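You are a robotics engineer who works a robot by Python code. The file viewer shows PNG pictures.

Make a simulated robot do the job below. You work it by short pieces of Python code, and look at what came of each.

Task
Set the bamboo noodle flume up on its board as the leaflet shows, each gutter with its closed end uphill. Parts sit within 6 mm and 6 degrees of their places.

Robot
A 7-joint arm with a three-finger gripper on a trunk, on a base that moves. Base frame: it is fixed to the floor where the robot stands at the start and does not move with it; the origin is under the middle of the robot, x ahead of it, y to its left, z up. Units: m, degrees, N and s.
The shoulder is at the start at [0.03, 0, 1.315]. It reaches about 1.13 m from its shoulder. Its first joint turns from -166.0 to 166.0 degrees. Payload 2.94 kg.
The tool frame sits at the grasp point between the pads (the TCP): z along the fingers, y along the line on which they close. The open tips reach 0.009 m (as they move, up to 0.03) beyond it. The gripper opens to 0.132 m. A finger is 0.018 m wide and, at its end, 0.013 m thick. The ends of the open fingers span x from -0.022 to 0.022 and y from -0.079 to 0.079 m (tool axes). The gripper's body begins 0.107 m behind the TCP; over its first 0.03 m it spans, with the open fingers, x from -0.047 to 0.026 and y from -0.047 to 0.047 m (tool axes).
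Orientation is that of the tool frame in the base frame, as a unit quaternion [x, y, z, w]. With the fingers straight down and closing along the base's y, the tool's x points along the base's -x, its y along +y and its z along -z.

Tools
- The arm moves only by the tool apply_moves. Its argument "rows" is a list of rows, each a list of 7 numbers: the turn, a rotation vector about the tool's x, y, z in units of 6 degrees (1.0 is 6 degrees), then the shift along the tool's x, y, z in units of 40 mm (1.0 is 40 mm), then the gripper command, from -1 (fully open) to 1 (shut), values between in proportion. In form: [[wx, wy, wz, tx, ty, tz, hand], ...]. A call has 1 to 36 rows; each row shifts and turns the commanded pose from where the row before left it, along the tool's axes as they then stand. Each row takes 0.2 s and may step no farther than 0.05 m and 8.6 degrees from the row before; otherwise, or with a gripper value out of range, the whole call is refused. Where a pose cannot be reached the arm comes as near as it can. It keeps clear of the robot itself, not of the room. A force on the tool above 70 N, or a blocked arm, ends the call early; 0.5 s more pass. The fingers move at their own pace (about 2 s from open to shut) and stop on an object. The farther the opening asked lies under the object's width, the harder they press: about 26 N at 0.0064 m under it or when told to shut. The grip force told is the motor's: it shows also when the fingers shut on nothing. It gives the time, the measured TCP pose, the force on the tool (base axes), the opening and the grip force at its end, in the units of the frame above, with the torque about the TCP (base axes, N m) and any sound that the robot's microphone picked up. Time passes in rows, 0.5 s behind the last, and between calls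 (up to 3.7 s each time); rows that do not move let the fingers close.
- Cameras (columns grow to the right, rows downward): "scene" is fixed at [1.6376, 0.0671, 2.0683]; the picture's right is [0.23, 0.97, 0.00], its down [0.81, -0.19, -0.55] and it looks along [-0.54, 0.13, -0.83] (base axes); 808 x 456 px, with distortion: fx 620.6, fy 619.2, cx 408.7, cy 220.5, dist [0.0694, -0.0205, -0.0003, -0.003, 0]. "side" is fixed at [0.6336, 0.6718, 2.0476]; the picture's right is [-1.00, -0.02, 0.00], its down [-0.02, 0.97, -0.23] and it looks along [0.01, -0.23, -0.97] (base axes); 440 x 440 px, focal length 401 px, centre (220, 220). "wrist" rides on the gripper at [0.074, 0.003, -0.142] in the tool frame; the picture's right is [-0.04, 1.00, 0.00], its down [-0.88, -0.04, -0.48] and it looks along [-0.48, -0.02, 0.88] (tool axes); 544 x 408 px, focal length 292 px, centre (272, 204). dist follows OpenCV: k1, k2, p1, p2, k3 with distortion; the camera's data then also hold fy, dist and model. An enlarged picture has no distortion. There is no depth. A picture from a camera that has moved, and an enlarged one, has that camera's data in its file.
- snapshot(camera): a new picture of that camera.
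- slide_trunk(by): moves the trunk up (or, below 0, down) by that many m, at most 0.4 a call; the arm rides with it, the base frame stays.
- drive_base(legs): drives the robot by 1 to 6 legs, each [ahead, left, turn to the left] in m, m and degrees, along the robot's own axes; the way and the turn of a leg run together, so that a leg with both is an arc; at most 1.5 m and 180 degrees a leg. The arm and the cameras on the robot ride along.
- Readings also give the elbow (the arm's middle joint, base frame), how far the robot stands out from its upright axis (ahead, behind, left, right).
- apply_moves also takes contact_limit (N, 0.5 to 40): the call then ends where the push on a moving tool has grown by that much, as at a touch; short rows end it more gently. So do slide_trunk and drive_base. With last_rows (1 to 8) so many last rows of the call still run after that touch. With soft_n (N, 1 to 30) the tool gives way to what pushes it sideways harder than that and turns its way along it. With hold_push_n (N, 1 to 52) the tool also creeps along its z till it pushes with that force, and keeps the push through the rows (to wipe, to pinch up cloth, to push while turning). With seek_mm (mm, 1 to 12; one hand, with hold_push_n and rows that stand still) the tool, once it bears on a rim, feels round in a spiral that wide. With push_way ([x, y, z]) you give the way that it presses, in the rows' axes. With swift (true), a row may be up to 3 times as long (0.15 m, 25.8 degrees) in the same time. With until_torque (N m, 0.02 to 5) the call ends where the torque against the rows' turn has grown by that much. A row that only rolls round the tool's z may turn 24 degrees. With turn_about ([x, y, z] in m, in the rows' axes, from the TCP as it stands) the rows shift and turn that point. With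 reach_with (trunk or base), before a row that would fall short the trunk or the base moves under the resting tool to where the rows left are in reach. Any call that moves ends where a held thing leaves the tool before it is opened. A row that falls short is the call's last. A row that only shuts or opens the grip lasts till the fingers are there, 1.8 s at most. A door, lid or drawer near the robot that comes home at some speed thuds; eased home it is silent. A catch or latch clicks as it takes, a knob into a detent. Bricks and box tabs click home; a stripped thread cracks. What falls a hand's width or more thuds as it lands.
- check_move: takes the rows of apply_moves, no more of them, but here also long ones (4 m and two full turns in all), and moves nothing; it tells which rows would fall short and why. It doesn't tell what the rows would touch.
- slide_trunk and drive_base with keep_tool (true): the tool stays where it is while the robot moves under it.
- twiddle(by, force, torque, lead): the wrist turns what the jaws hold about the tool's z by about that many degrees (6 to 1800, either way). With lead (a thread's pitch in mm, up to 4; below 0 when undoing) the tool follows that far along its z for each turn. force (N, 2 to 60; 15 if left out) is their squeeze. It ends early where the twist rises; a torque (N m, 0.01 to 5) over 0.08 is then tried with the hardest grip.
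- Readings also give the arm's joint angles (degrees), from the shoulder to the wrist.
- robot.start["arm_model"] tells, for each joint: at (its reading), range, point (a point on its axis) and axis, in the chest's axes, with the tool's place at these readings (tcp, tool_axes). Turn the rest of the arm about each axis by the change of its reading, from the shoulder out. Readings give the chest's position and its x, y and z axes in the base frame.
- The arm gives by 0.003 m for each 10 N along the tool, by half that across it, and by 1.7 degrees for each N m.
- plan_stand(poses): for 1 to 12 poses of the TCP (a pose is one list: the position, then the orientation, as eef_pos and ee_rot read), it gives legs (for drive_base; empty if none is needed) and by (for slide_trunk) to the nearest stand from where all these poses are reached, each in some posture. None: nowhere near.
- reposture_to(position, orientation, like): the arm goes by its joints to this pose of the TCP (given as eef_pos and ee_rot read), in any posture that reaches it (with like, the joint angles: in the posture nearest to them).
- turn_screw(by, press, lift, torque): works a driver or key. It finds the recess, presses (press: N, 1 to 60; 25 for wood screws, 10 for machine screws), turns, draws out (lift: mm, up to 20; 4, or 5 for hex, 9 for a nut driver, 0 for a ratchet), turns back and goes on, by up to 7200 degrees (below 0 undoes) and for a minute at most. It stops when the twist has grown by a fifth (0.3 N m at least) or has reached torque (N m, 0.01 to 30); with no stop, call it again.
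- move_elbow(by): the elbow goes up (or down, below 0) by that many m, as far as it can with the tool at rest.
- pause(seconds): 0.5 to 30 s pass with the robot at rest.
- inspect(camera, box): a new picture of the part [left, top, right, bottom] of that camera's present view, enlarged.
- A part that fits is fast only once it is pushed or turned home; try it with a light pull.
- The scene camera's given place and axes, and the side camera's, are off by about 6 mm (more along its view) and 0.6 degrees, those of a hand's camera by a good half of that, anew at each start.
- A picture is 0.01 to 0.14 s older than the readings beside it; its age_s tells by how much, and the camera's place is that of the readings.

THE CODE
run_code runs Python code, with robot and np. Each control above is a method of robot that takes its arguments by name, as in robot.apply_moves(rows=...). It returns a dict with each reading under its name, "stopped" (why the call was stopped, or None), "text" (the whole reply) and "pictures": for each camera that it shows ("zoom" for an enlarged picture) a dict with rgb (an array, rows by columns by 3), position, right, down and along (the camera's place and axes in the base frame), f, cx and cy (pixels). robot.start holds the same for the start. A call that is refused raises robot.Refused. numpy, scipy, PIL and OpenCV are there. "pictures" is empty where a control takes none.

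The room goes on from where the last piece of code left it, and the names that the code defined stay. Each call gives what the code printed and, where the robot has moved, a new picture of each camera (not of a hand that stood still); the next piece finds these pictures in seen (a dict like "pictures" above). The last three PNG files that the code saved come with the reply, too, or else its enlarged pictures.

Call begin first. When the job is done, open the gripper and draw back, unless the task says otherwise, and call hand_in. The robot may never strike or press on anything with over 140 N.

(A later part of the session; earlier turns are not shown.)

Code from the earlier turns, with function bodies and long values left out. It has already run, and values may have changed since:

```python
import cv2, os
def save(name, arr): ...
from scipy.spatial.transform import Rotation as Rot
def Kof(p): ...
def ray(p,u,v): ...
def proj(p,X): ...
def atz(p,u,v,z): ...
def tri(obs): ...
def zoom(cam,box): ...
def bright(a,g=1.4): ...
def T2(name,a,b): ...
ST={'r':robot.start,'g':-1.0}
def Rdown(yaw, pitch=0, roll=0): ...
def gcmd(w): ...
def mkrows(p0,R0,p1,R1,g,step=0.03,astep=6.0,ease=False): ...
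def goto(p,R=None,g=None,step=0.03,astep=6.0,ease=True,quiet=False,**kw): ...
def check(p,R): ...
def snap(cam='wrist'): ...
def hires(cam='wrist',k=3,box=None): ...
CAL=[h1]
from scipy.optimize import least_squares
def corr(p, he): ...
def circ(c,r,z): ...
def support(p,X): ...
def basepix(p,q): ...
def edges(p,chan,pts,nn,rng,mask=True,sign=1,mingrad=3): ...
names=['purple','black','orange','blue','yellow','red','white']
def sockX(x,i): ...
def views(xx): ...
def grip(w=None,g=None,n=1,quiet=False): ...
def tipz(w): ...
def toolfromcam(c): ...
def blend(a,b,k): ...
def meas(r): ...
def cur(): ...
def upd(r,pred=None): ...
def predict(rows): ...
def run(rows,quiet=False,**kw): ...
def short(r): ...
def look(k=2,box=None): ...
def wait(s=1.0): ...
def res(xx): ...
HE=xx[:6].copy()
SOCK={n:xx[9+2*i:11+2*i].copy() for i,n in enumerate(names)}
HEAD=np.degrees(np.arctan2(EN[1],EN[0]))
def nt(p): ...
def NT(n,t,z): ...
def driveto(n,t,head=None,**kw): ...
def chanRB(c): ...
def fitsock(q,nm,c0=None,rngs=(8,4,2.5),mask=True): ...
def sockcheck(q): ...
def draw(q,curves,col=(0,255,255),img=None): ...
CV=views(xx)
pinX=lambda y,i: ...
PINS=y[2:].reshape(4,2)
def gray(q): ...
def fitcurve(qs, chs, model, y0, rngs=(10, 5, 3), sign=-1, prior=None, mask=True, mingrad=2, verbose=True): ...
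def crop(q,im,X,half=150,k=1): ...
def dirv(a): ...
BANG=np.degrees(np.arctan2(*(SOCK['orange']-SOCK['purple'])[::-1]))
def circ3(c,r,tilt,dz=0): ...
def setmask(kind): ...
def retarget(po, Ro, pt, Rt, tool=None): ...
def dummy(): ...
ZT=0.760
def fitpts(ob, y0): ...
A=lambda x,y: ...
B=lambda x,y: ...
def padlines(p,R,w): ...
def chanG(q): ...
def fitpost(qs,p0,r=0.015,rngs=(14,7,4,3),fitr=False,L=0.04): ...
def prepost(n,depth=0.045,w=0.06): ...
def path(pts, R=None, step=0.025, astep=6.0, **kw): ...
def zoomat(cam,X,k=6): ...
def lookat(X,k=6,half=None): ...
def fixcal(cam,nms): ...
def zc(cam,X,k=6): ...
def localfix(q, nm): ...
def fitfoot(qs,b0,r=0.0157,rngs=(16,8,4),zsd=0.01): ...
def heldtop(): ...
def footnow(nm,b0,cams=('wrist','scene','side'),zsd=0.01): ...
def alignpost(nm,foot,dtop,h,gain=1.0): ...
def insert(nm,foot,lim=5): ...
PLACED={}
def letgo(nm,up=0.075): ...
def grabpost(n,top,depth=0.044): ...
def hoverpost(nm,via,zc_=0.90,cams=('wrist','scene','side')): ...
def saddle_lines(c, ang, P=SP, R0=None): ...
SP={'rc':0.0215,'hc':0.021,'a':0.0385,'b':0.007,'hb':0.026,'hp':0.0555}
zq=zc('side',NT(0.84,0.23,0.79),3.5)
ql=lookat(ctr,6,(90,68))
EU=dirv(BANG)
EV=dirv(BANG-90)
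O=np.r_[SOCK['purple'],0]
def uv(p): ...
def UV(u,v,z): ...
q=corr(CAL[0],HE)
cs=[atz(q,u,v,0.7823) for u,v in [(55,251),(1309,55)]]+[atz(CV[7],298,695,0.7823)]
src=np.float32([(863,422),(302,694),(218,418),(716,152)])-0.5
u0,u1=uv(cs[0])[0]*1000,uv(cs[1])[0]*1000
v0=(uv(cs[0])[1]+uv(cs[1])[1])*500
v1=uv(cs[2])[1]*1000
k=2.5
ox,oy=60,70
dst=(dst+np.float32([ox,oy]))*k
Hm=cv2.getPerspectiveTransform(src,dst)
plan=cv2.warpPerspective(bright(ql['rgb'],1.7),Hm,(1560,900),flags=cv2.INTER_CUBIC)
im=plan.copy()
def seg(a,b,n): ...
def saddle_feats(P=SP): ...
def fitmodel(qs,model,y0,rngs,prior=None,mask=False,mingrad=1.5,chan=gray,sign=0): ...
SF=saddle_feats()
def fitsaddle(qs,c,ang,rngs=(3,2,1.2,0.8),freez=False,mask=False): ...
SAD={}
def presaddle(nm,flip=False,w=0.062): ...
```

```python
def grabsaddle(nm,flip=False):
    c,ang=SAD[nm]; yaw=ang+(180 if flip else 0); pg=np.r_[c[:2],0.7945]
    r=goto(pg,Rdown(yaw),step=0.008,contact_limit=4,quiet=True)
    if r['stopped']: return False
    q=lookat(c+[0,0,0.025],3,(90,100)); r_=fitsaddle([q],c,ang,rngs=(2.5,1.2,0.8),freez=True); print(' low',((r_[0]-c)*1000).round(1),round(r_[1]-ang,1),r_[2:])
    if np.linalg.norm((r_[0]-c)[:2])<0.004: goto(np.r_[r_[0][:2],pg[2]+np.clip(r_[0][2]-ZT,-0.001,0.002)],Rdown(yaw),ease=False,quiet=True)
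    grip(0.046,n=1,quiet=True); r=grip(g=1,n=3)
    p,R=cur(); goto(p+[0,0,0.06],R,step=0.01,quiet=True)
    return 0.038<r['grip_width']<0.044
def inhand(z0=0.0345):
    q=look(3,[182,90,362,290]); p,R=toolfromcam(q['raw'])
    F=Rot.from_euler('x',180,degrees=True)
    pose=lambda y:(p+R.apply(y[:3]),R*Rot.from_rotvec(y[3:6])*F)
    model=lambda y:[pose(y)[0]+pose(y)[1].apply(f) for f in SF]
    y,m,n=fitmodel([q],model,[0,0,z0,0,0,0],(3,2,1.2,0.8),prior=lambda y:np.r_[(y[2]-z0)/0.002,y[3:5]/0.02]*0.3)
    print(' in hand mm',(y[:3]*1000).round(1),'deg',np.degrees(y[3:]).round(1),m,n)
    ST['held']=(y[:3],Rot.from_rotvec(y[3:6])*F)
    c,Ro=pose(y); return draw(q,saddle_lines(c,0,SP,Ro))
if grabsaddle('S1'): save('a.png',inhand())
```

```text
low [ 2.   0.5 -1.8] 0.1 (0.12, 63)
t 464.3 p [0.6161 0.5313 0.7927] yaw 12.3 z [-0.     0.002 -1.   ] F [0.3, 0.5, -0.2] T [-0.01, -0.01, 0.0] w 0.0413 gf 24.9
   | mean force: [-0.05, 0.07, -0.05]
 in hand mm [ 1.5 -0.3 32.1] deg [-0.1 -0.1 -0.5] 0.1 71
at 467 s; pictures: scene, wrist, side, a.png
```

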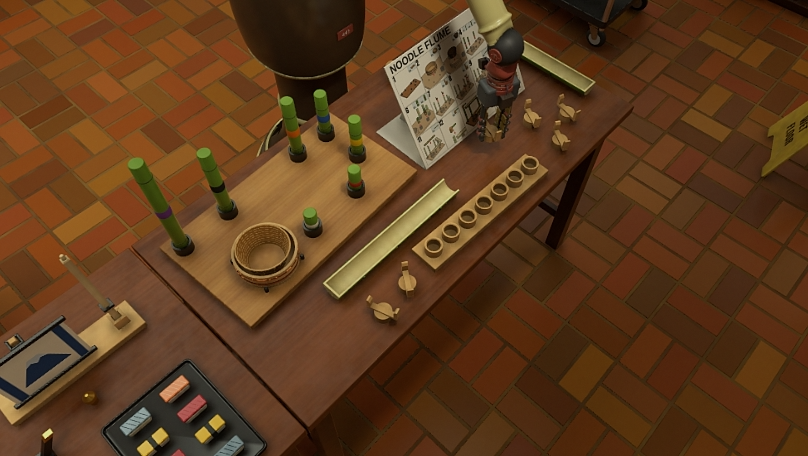

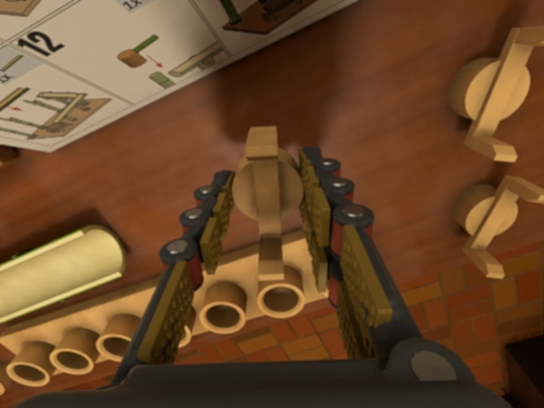

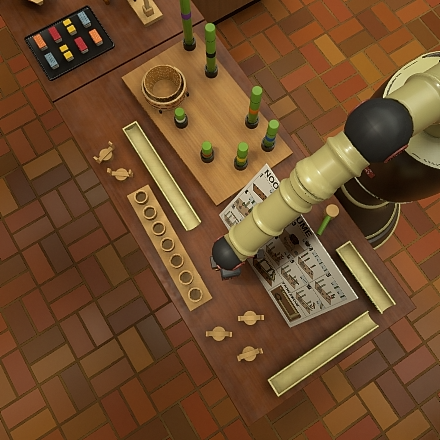

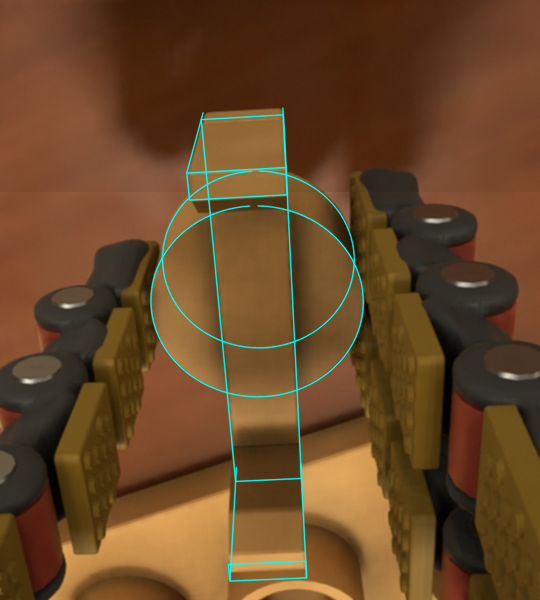

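```python
setmask('none'); TOP={}; ims=[]
for n in names:
    P=PLACED[n]; qs=[zc('scene',P),zc('side',P)]
    y,m,c=fitpost(qs,P,r=0.0157,rngs=(12,6,3)); TOP[n]=y[:3]
    print(n,y[:3],'off',((y[:3]-P)*1000).round(1),round(m,2),c)
    ims.append(np.vstack([crop(q,draw(q,[circ(y,0.0157,y[2]-0.0012)]),y[:3],90) for q in qs]))
save('a.png',np.hstack(ims))
```

```text
purple [ 0.7652 -0.2694  1.1006] off [-1.4 -0.2 -5. ] 0.21 [17]
black [ 0.6853 -0.1618  1.0117] off [-0.1  0.   1.6] 0.24 [18, 18]
orange [0.5419 0.0288 0.9868] off [0.3 0.7 1.9] 0.25 [18, 17]
blue [0.4869 0.1107 0.9398] off [0.4 0.1 2.1] 0.26 [18, 18]
yellow [0.5775 0.1805 0.9275] off [0.  0.9 0.8] 0.05 [18, 18]
red [0.6889 0.1562 0.8741] off [0.  0.1 2.1] 0.15 [18, 18]
white [0.7819 0.0336 0.8578] off [0.1 0.1 2.6] 0.21 [18, 17]
at 467 s; pictures: a.png
```

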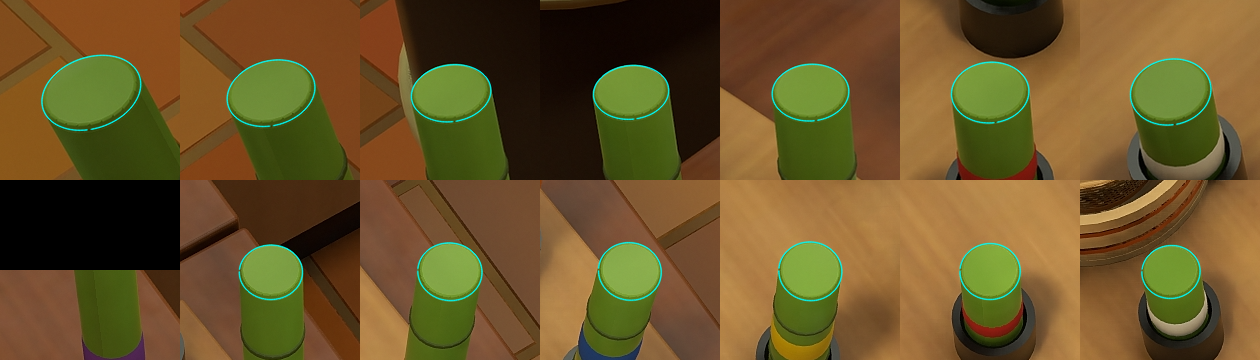

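```python
def tool_for(c,Ro):
    hp,hR=ST['held']; R=Ro*hR.inv(); return np.array(c)-R.apply(hp),R
def Rz(a): return Rot.from_euler('z',a,degrees=True)
def held_now():
    p,R=cur(); hp,hR=ST['held']; return p+R.apply(hp),R*hR
def yawof(Ro): M=Ro.as_matrix(); return np.degrees(np.arctan2(M[1,0],M[0,0]))
print(yawof(held_now()[1]))
def saddle_feats2(P=SP):
    F=saddle_feats()
    for s in (1,-1):
        F.append(seg([s*P['a'],-0.005,P['hc']],[s*P['a'],0.005,P['hc']],4))
        for t in(1,-1): F.append(seg([s*P['a'],t*P['b'],P['hb']],[s*P['a'],t*P['b'],P['hp']-0.003],6))
    return F
SF2=saddle_feats2()
def seesaddle(c,Ro,cams=('scene','side'),rngs=(3,2,1.2,0.8),zsd=0.002):
    qs=[zc(k,c+[0,0,0.02]) for k in cams]
    model=lambda y:[y[:3]+(Rot.from_euler('z',y[3])*Ro).apply(f) for f in SF2]
    y,m,n=fitmodel(qs,model,np.r_[c,0],rngs,prior=lambda y:np.r_[(y[:2]-c[:2])/0.003,(y[2]-c[2])/zsd,y[3]/0.03]*0.3)
    R2=Rot.from_euler('z',y[3])*Ro
    print('  seen-expected mm',((y[:3]-c)*1000).round(1),'yaw',round(yawof(R2),1),m,n)
    im=np.hstack([crop(q,draw(q,saddle_lines(y[:3],0,SP,R2)),y[:3]+[0,0,0.02],150,1.5) for q in qs])
    return y[:3],R2,im
def hoversaddle(pn,yaw,via,zsafe):
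    Ro=Rz(yaw+180); T=TOP[pn]
    p1,R1=tool_for(T+[0,0,0.012],Ro)
    path([(np.r_[cur()[0][:2],max(cur()[0][2],via[0][2])],cur()[1])]+[(NT(*v[:3]),Rdown(v[3]) if len(v)>3 else R1) for v in via]+[(np.r_[p1[:2],zsafe],R1)],quiet=True); look(1)
    goto(p1+[0,0,0.015],R1,step=0.015,quiet=True); look(1); goto(p1,R1,step=0.01); look(1)
    c,R2,im=seesaddle(*held_now()); print('  cap-post mm',((c-T)*1000).round(1)); save('a.png',im); return c,R2
c,R2=hoversaddle('black',BANG-90,[(0.82,0.08,0.95,13),(0.82,-0.2,1.08),(0.62,-0.42,1.10)],1.10)
```

```text
-167.17580242473792
t 481.0 p [ 0.6867 -0.1606  1.0552] yaw 36.7 z [ 0.004 -0.007 -1.   ] F [-0.1, 0.1, 0.0] T [-0.01, -0.03, 0.01] w 0.0413 gf 24.5
  seen-expected mm [ 0.3  0.2 -0.8] yaw -143.1 0.12 98
  cap-post mm [ 0.5  0.  11.1]
at 481 s; pictures: scene, wrist, side, a.png
```

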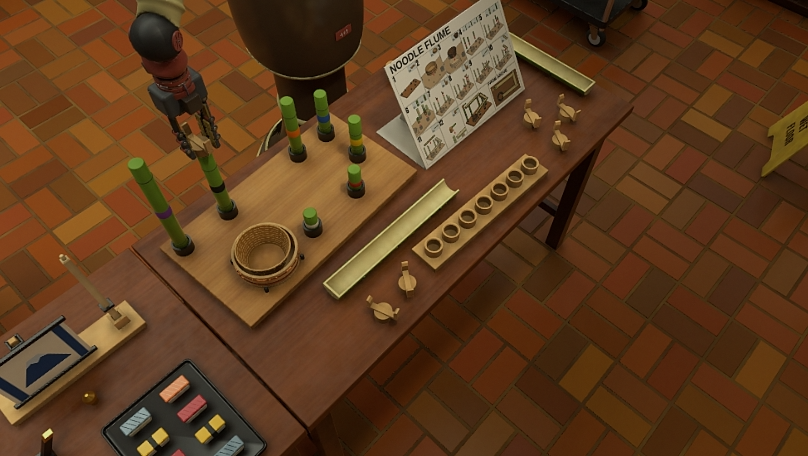

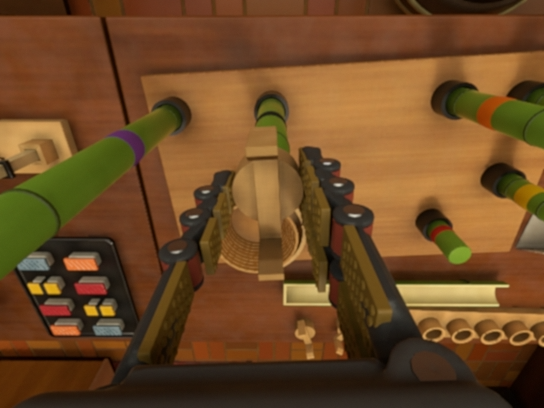

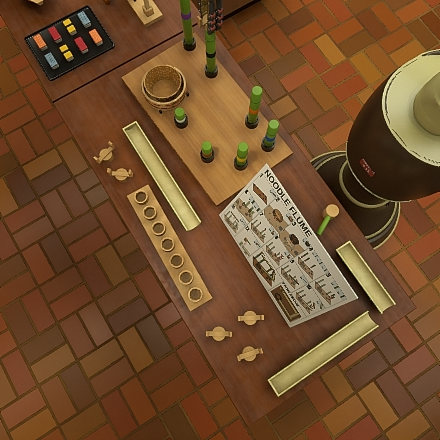

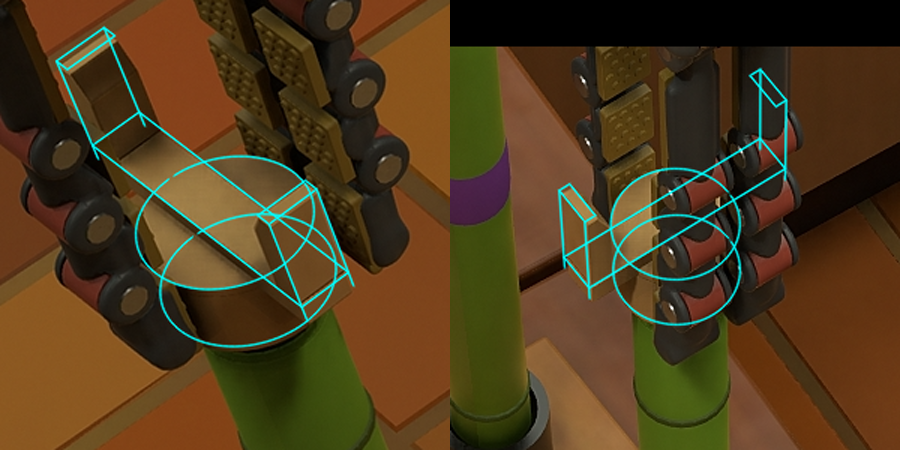

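```python
SEAT={}
def seatsaddle(pn,c,R2,yaw):
    T=TOP[pn]
    p1,R1=retarget(c,R2,T+[0,0,0.003],Rz(yaw+180))
    goto(p1,R1,step=0.003,astep=0.7,ease=False,quiet=True)
    r=goto(p1-[0,0,0.026],R1,step=0.002,ease=False,contact_limit=4)
    look(1); d=p1[2]-0.003-cur()[0][2]; print('  cap over the post by mm',round(d*1000,1)); return d
d=seatsaddle('black',c,R2,BANG-90)
c,R2,im=seesaddle(*held_now()); print((c-TOP['black'])*1000); save('a.png',im)
```

```text
t 485.0 p [ 0.6869 -0.1603  1.0264] yaw 36.6 z [ 0.003  0.003 -1.   ] F [0.7, -0.8, 1.3] T [-0.01, 0.0, -0.02] w 0.0413 gf 25.2
   | stopped in row 13: the force on the tool changed by as much as was asked; the commanded pose now lies on the row's line, as far along as the tool got
  cap over the post by mm 17.8
  seen-expected mm [-0.7  0.1 -1. ] yaw -142.4 0.23 113
[ -0.4497   0.2023 -18.017 ]
at 485 s; pictures: scene, wrist, side, a.png
```

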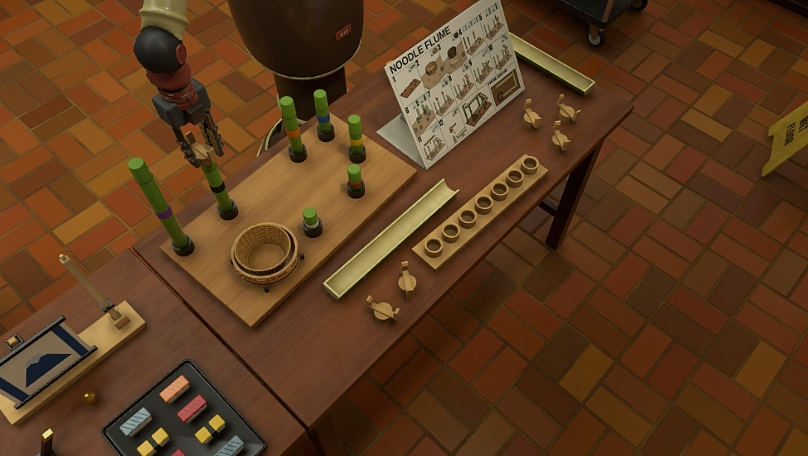

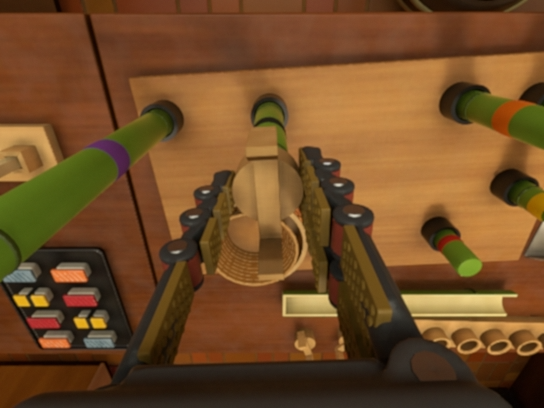

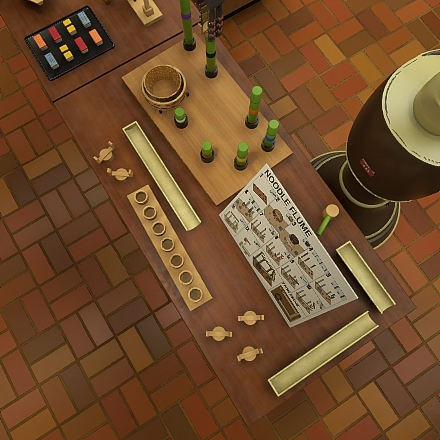

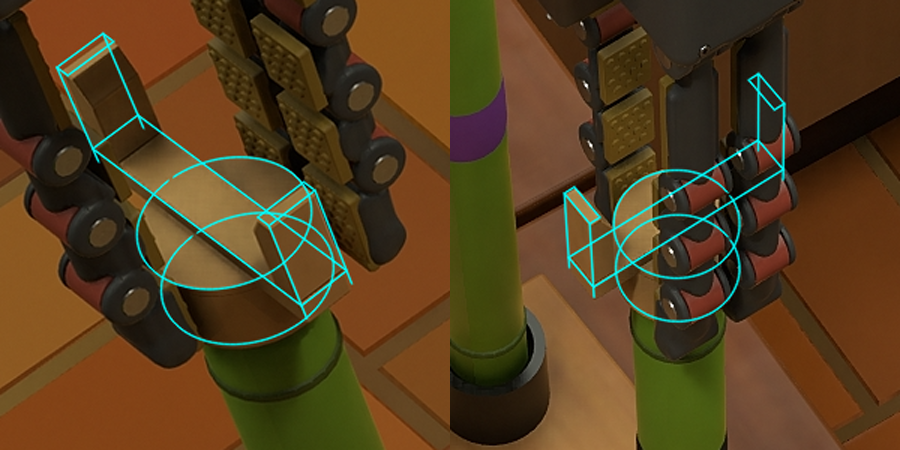

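```python
def leavesaddle(pn,yaw):
    p,R=cur(); grip(0.047,n=1,quiet=True); grip(0.058,n=1,quiet=True)
    goto(p+[0,0,0.075],R,step=0.01,quiet=True)
    setmask(0.058); c=TOP[pn]-[0,0,0.018]; q=lookat(c+[0,0,0.025],3,(90,100))
    r_=fitsaddle([q],c,yaw,rngs=(3,2,1.2,0.8),freez=True); print(' ',pn,'saddle off mm',((r_[0]-c)*1000).round(1),'yaw err',round(r_[1]-yaw,1),r_[2:]); SEAT[pn]=r_[:2]
leavesaddle('black',BANG-90)
path([NT(0.62,-0.42,1.11),NT(0.82,-0.2,1.08),(NT(0.83,0.24,0.97),Rdown(4))],quiet=True)
presaddle('S2')
```

```text
black saddle off mm [ 0.7 -0.2  1. ] yaw err -0.1 (0.11, 68)
S2 (array([0.5434, 0.6796, 0.76  ]), np.float64(3.9982726653152683), 0.17, 66) diff [1.7 2.7 0. ] 0.0
[-14.1, 52.7, 24.8, 55.8, 0.0, 46.4, 44.1]
at 503 s; pictures: scene, wrist, side, a.png
```

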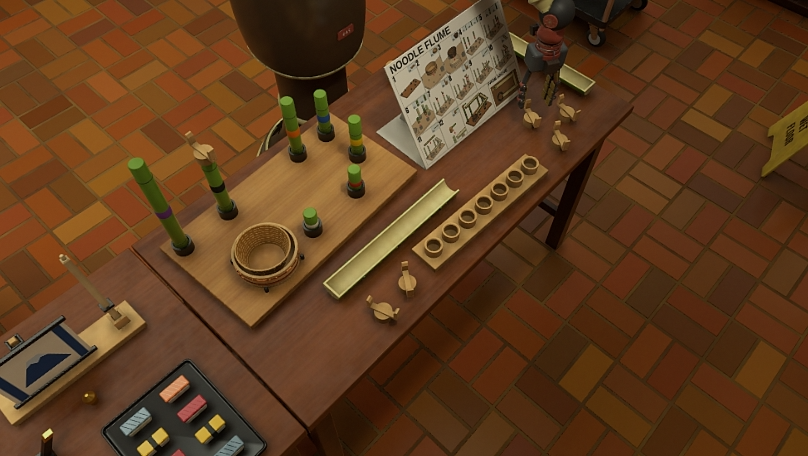

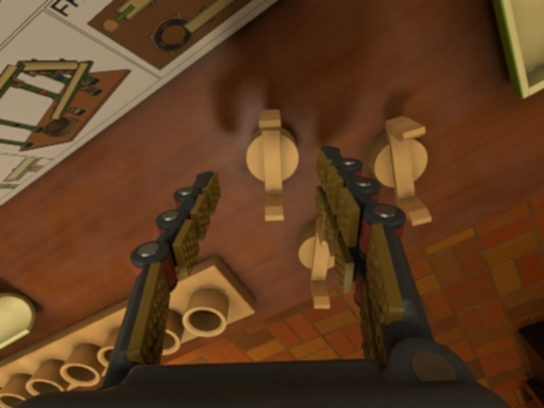

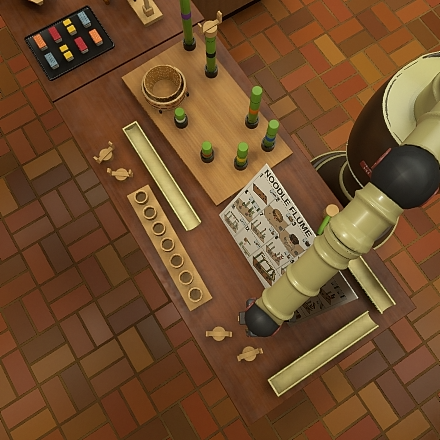

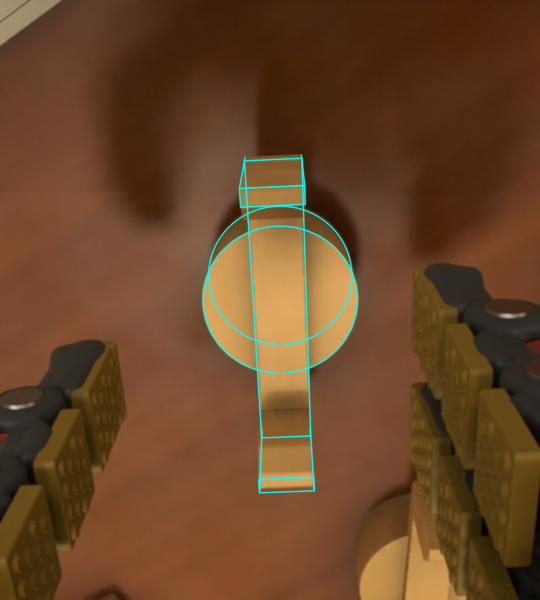

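```python
if grabsaddle('S2'):
    im0=inhand(0.033)
    c,R2=hoversaddle('orange',BANG-90,[(0.83,0.24,0.95,4),(0.82,-0.18,1.08),(0.62,-0.27,1.08)],1.08)
```

```text
low [-0.9  0.1 -0.5] -0.1 (0.11, 64)
t 509.4 p [0.5406 0.6789 0.7936] yaw 4.1 z [ 0.  0. -1.] F [-1.0, -0.5, 0.2] T [0.03, 0.02, 0.04] w 0.0409 gf 26.0
   | mean force: [0.1, -0.16, 0.17]
 in hand mm [ 1.3  0.3 44.3] deg [-2.3  4.3  1.5] 0.14 60
t 526.2 p [0.5392 0.0291 1.0427] yaw 38.5 z [ 0.081  0.016 -0.997] F [1.0, -0.5, -1.0] T [0.01, 0.01, -0.02] w 0.0409 gf 25.8
  seen-expected mm [-1.2 -1.6  1.3] yaw -141.6 0.24 84
  cap-post mm [-1.5 -1.3 13. ]
at 526 s; pictures: scene, wrist, side, a.png
```

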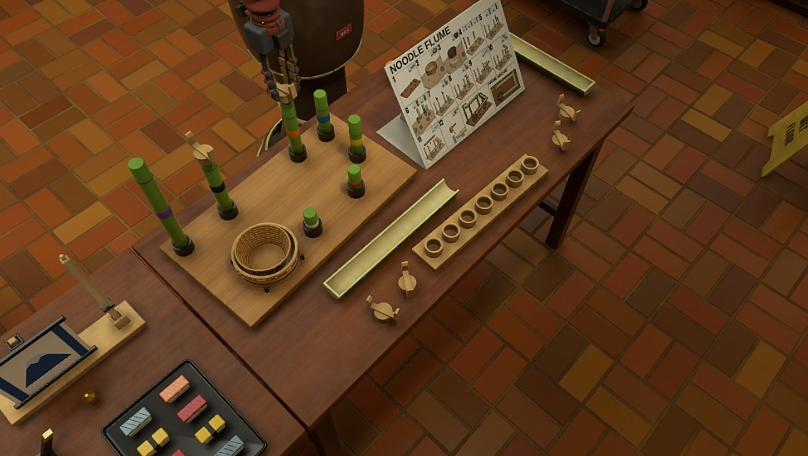

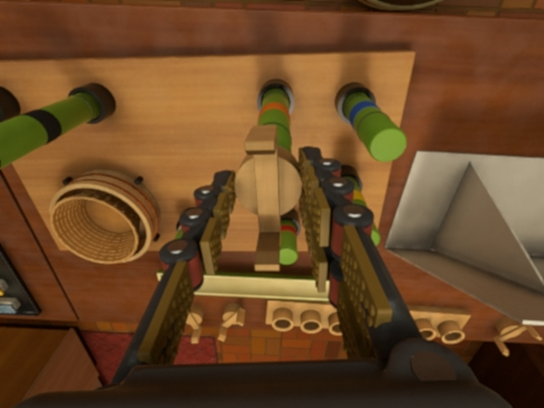

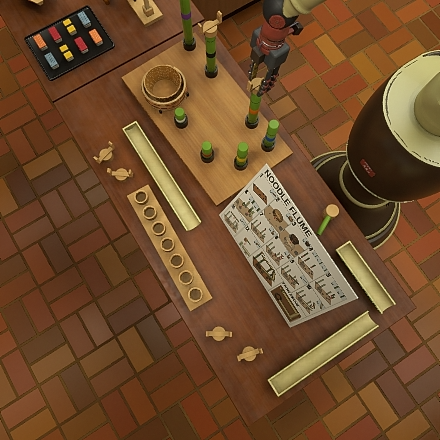

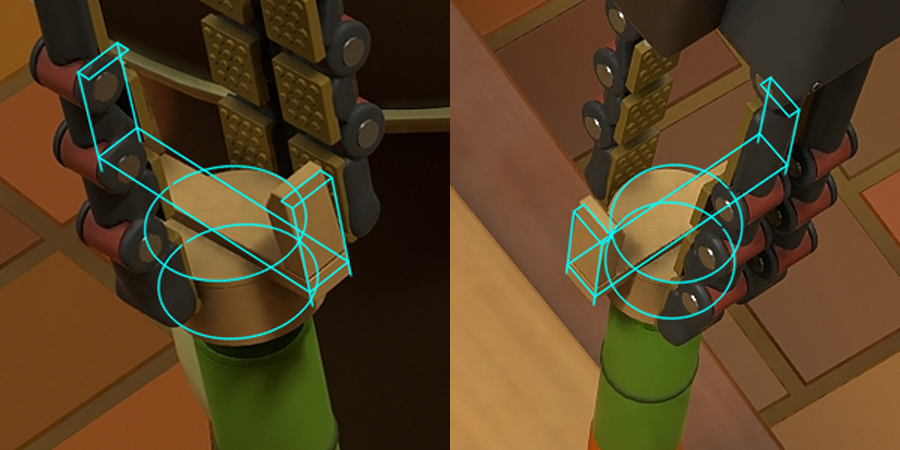

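```python
q=look(3,[182,90,362,290]); p,R=toolfromcam(q['raw']); F=Rot.from_euler('x',180,degrees=True)
im1=draw(q,saddle_lines(p+R.apply([0.0015,0,0.033]),0,SP,R*F))
save('a.png',np.hstack([im0,im1,q['rgb']]))
c=held_now()[0]
save('b.png',np.hstack([crop(z_,bright(z_['rgb']),c+[0,0,0.02],150,2) for z_ in (zc('scene',c+[0,0,.02]),zc('side',c+[0,0,.02]))]))
```

```text
at 526 s; pictures: a.png, b.png
```

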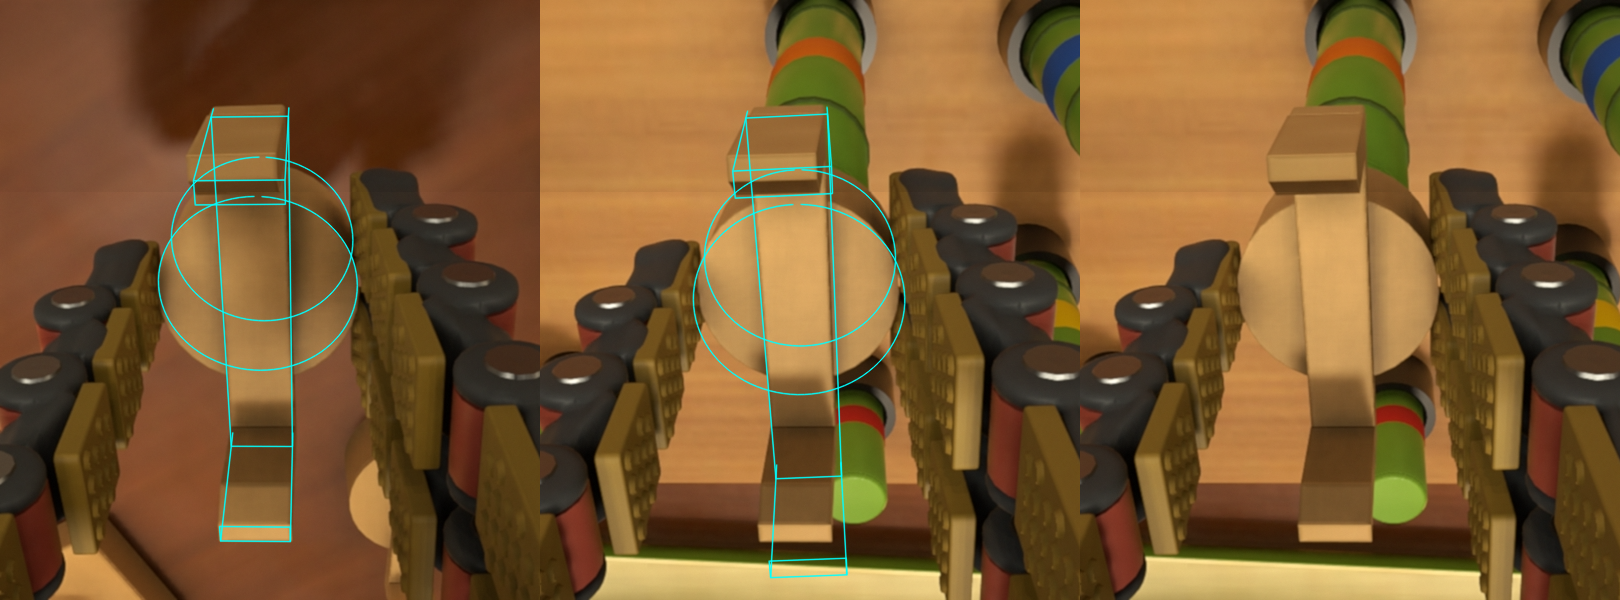

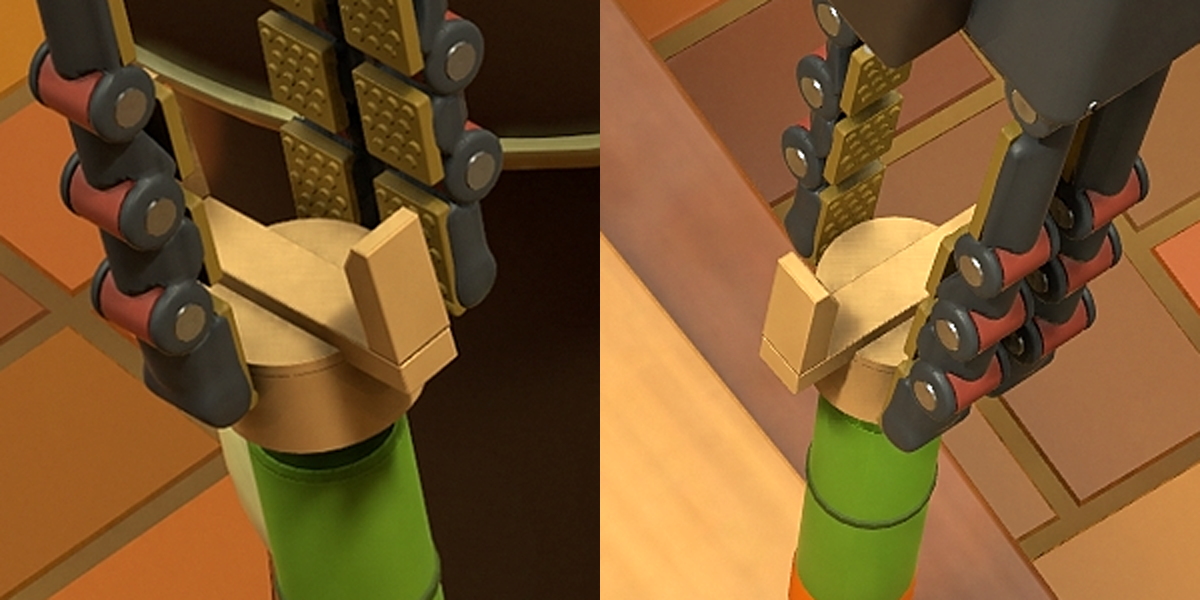

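```python
za,zb=zc('scene',c+[0,0,.02]),zc('side',c+[0,0,.02])
def cp(z_,x,y): u,v=proj(z_,c+[0,0,0.02])[0].astype(int); return (z_,u-150+x/2,v-150+y/2)
a,b,hp,hb,hc=SP['a'],SP['b'],SP['hp'],SP['hb'],SP['hc']
W=lambda x,y:(q,x-1080,y)
corrs=[((a,b,hp),W(1268,155)),((a,-b,hp),W(1357,154)),((a-.004,b,hp),W(1271,181)),((a-.004,-b,hp),W(1357,180)),
((-a+.004,b,hp),W(1299,524)),((-a+.004,-b,hp),W(1372,524)),((-a,b,hp),W(1299,541)),((-a,-b,hp),W(1372,541)),
((-a,b,hp),cp(za,368,257)),((-a,-b,hp),cp(za,417,213)),((-a,b,hc),cp(za,411,393)),((-a,-b,hc),cp(za,457,355)),
((-a,b,hp),cp(zb,177,259)),((-a,-b,hp),cp(zb,215,306)),((-a,b,hc),cp(zb,162,357)),((-a,-b,hc),cp(zb,197,393))]
c0,R0=held_now()
def f(y): return np.concatenate([proj(o[0],y[:3]+(Rot.from_rotvec(y[3:])*R0).apply(X))[0]-o[1:] for X,o in corrs])
s=least_squares(f,np.r_[c0,0,0,0],x_scale=.001); print(s.fun.round(1))
c1,R1=s.x[:3],Rot.from_rotvec(s.x[3:])*R0
p,R=cur(); print('in tool',(R.inv().apply(c1-p)*1000).round(1),np.degrees((R.inv()*R1*F.inv()).as_rotvec()).round(1))
print('cap-post',((c1-TOP['orange'])*1000).round(1),'axis',R1.as_matrix()[:,2],'yaw',yawof(R1))
save('a.png',np.hstack([cv2.resize(draw(q,saddle_lines(c1,0,SP,R1)),(405,450))]+[crop(z_,draw(z_,saddle_lines(c1,0,SP,R1)),c+[0,0,0.02],150,1.5) for z_ in (za,zb)]))
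```

```text
[-1.4  0.2  1.4 -0.7 -2.3 -0.5  2.2 -1.2 -1.   0.8 -1.5  1.1  0.3 -0.4 -0.9 -0.   1.7 -0.1  3.5  1.3 -1.6 -0.6  1.1 -2.1  0.4  2.6  0.1  0.9 -0.4 -2.   0.2
  1.3]
in tool [ 1.3  0.6 43.1] [-2.9  0.6  0.7]
cap-post [-0.6  0.6 12.8] axis [-0.0423 -0.0475  0.998 ] yaw -142.09922892338787
at 526 s; pictures: a.png
```

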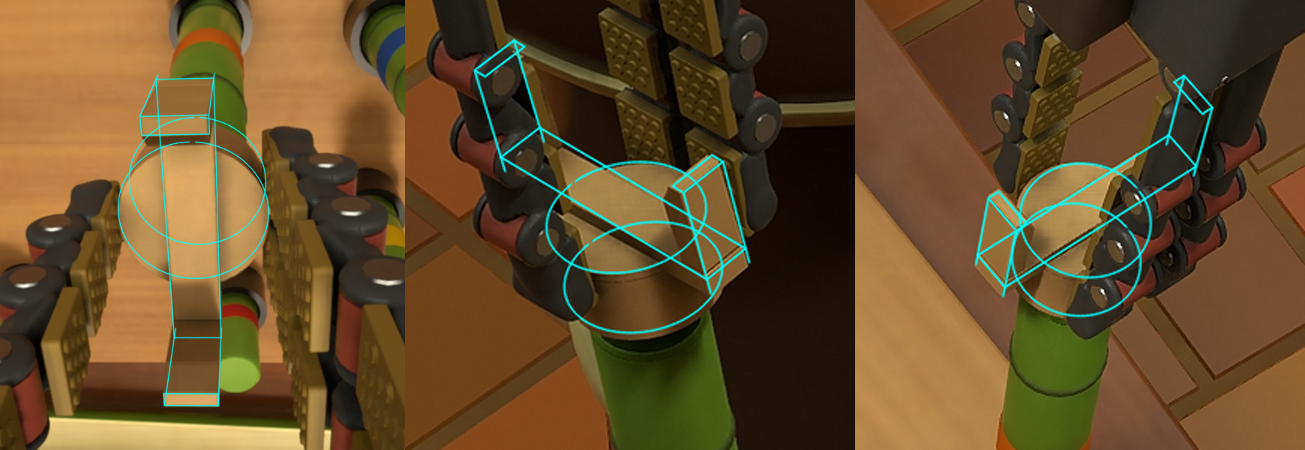

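```python
p,R=cur(); ST['held']=(R.inv().apply(c1-p),R.inv()*R1)
p1,Rr=retarget(c1,R1,TOP['orange']+[0,0,0.008],Rz(BANG-90+180))
goto(p1,Rr,step=0.003,astep=0.8); look(1)
c,R2,im=seesaddle(*held_now()); off=(c-TOP['orange'])*1000; print(off.round(1))
if np.abs(off[:2]).max()<2:
    d=seatsaddle('orange',c,R2,BANG-90)
    c,R2,im=seesaddle(*held_now()); print((c-TOP['orange'])*1000)
save('a.png',im)
```

```text
t 527.8 p [0.5418 0.0295 1.0385] yaw 38.0 z [ 0.046 -0.029 -0.999] F [-0.6, 0.2, -0.9] T [-0.02, 0.0, -0.02] w 0.0409 gf 26.0
  seen-expected mm [-0.3 -1.6 -0.3] yaw -142.6 0.22 115
[-0.2 -0.8  8.1]
t 531.8 p [0.5434 0.0302 1.0126] yaw 38.1 z [ 0.038 -0.029 -0.999] F [-0.5, 0.4, 0.5] T [-0.02, -0.01, -0.02] w 0.0409 gf 26.0
   | stopped in row 13: the force on the tool changed by as much as was asked; the commanded pose now lies on the row's line, as far along as the tool got
  cap over the post by mm 17.9
  seen-expected mm [ 0.7  0.  -0. ] yaw -142.3 0.23 136
[  2.1137   0.2982 -17.7485]
at 532 s; pictures: scene, wrist, side, a.png
```

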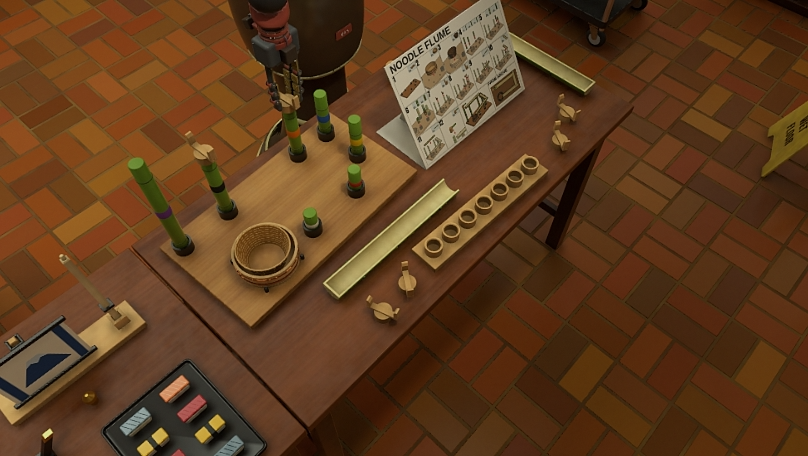

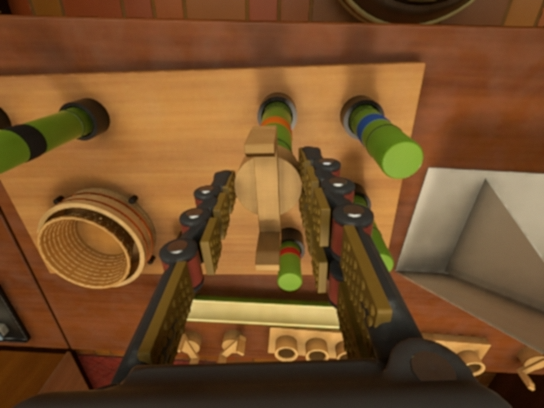

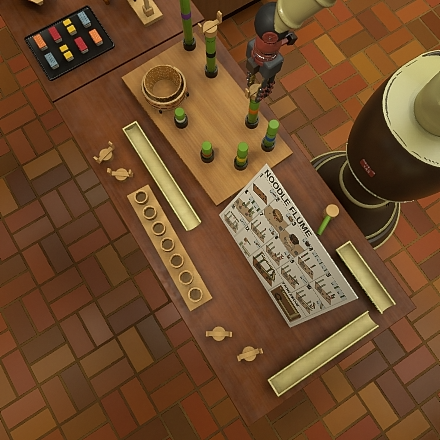

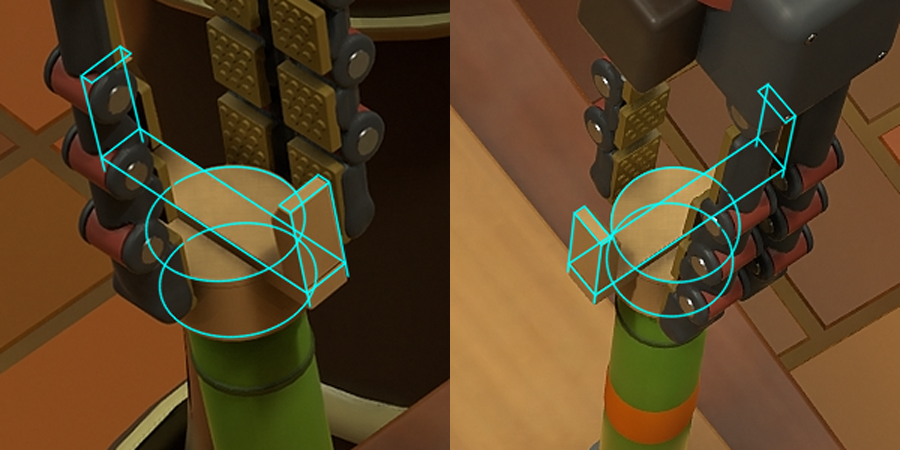

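```python
leavesaddle('orange',BANG-90)
path([(NT(0.62,-0.27,1.11),Rdown(HEAD)),(NT(0.82,-0.15,1.08),Rdown(HEAD))],quiet=True)
r=driveto(0.082,0.21)
r=upd(robot.slide_trunk(by=-0.04)); look(1)
print(r['chest position'],check(np.r_[SAD['S3'][0][:2],0.7945],Rdown(0)))
path([(NT(0.88,0.22,0.95),Rdown(0))],quiet=True)
presaddle('S3')
```

```text
orange saddle off mm [-0.2  1.5 -0.2] yaw err 0.3 (0.13, 67)
t 542.6 p [0.7006 0.4392 1.0797] yaw 33.5 z [ 0.  0. -1.] F [-0.9, -0.9, 0.2] T [0.09, -0.02, 0.02] w 0.0581 gf 0.1
base n,t [0.082  0.2089] head 34.4 out [0.799, 0.277, 0.271, 0.291]
[-0.0391, 0.2208, 1.2072] every row is in reach
S3 (array([0.6372, 0.7287, 0.76  ]), np.float64(0.35796050082586195), 0.15, 70) diff [1.  3.2 0. ] 0.0
[-2.5, 64.9, 14.3, 40.0, 0.2, 60.3, 36.3]
at 550 s; pictures: scene, wrist, side, a.png
```

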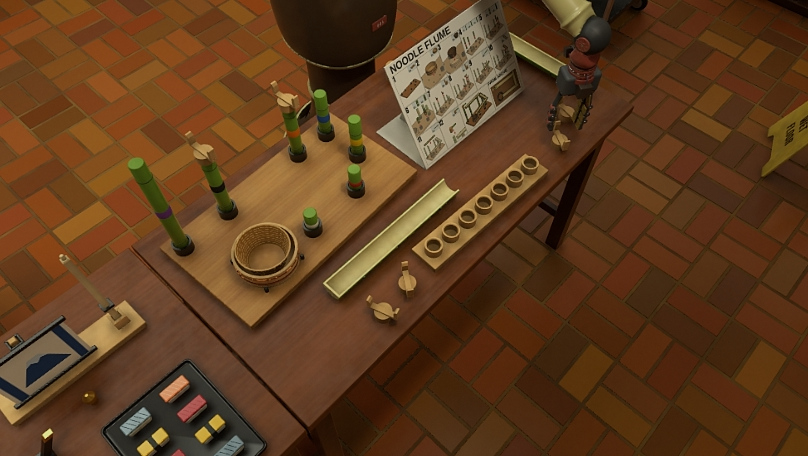

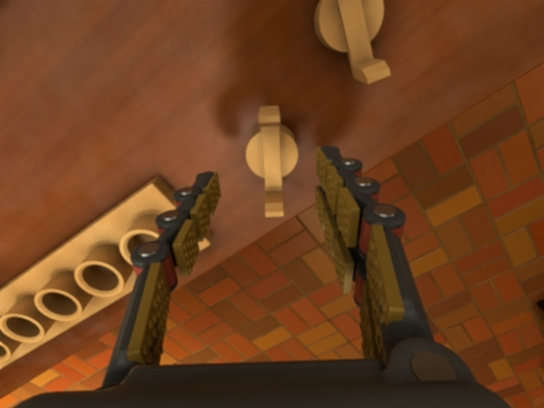

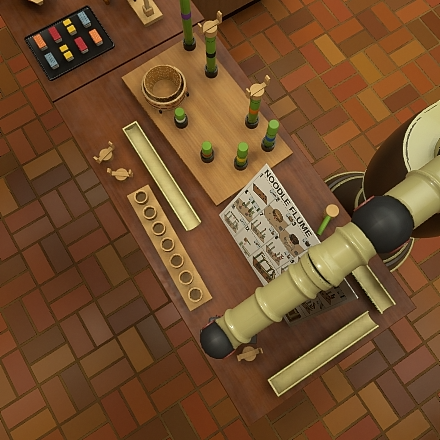

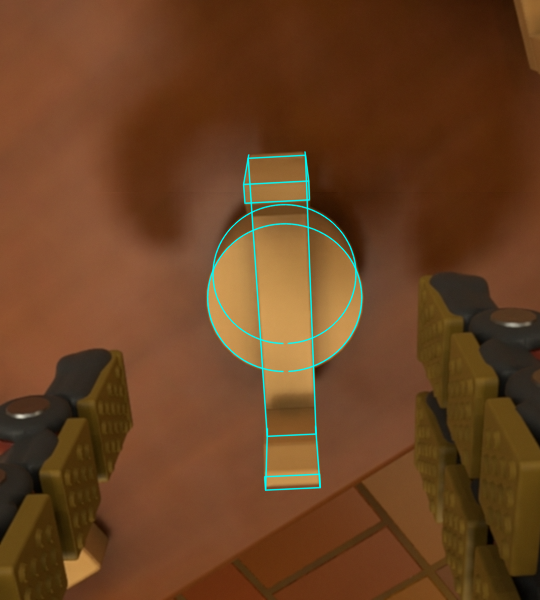

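```python
def grabsaddle(nm,flip=False):
    c,ang=SAD[nm]; yaw=ang+(180 if flip else 0); pg=np.r_[c[:2],0.7940]
    r=goto(pg,Rdown(yaw),step=0.008,contact_limit=4,quiet=True)
    if r['stopped']: return False
    q=lookat(c+[0,0,0.025],3,(90,100)); r_=fitsaddle([q],c,ang,rngs=(2.5,1.2,0.8),freez=True); print(' low',((r_[0]-c)*1000).round(1),round(r_[1]-ang,1),r_[2:])
    if np.linalg.norm((r_[0]-c)[:2])<0.004: goto(np.r_[r_[0][:2],pg[2]+np.clip(r_[0][2]-ZT,-0.001,0.002)],Rdown(yaw),ease=False,quiet=True)
    grip(0.046,n=1,quiet=True); r=grip(0.0365,n=3)
    a=inhand(0.0335)
    p,R=cur(); goto(p+[0,0,0.012],R,step=0.003,quiet=True); r=goto(p+[0,0,0.06],R,step=0.01)
    b=inhand(0.0335); save('b.png',np.hstack([a,b])[60:])
    return 0.038<r['grip_width']<0.044
ok=grabsaddle('S3')
```

```text
low [ 0.  -0.3  1.3] -0.0 (0.13, 71)
t 556.1 p [0.6357 0.7287 0.7958] yaw 0.2 z [-0.002 -0.004 -1.   ] F [-0.4, 0.1, -0.2] T [-0.02, -0.02, 0.03] w 0.0408 gf 13.6
   | mean force: [0.08, 0.2, 0.26]
 in hand mm [ 0.2 -0.4 35. ] deg [-0.2 -0.3 -0.2] 0.1 68
t 559.7 p [0.6359 0.7285 0.8545] yaw 0.2 z [-0.002 -0.004 -1.   ] F [-0.1, -0.2, -0.6] T [-0.01, -0.01, 0.03] w 0.0408 gf 13.9
 in hand mm [-0.4 -0.4 37.5] deg [-0.3 -0.2 -0.2] 0.12 71
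at 560 s; pictures: scene, wrist, side, b.png
```

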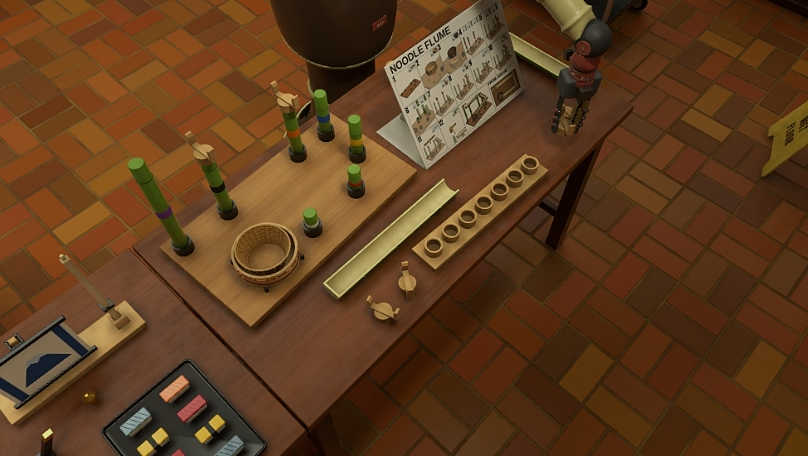

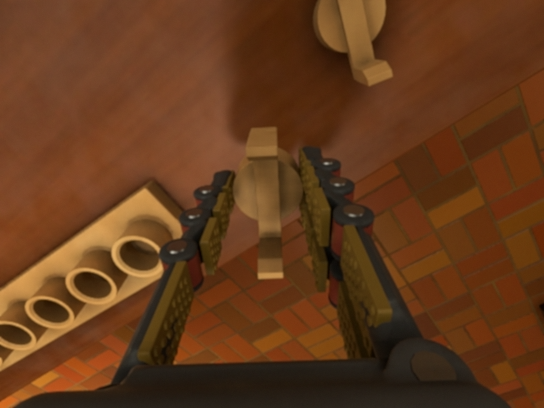

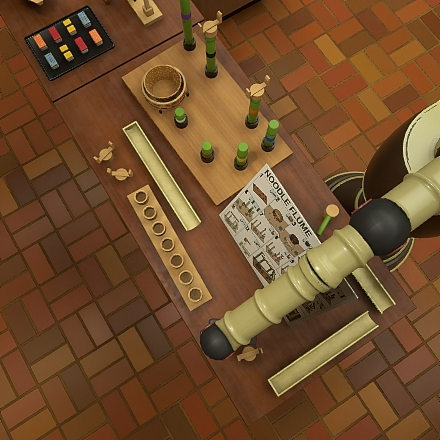

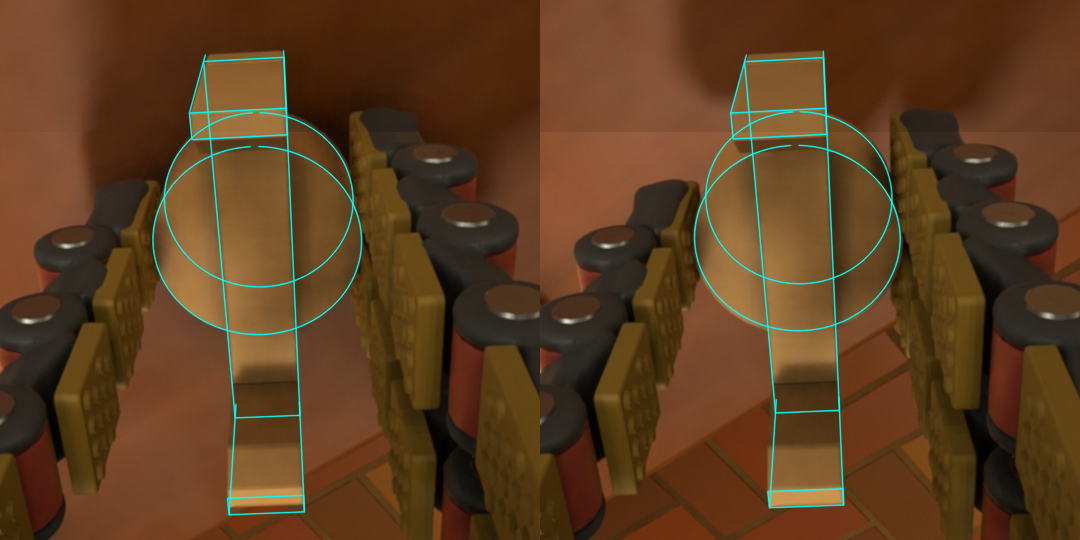

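```python
a=inhand(0.037); r=wait(4); short(r); b=inhand(0.037); save('b.png',np.hstack([a,b])[60:])
```

```text
in hand mm [-0.4 -0.4 37.6] deg [-0.3 -0.2 -0.2] 0.12 70
t 563.7 p [0.6359 0.7285 0.8544] yaw 0.2 z [-0.002 -0.004 -1.   ] F [-0.6, 0.3, 0.4] T [-0.01, 0.0, -0.02] w 0.0408 gf 13.7
   | mean force: [-0.04, 0.0, -0.2]
 in hand mm [-0.4 -0.4 37.6] deg [-0.3 -0.2 -0.2] 0.13 72
at 564 s; pictures: scene, wrist, side, b.png
```

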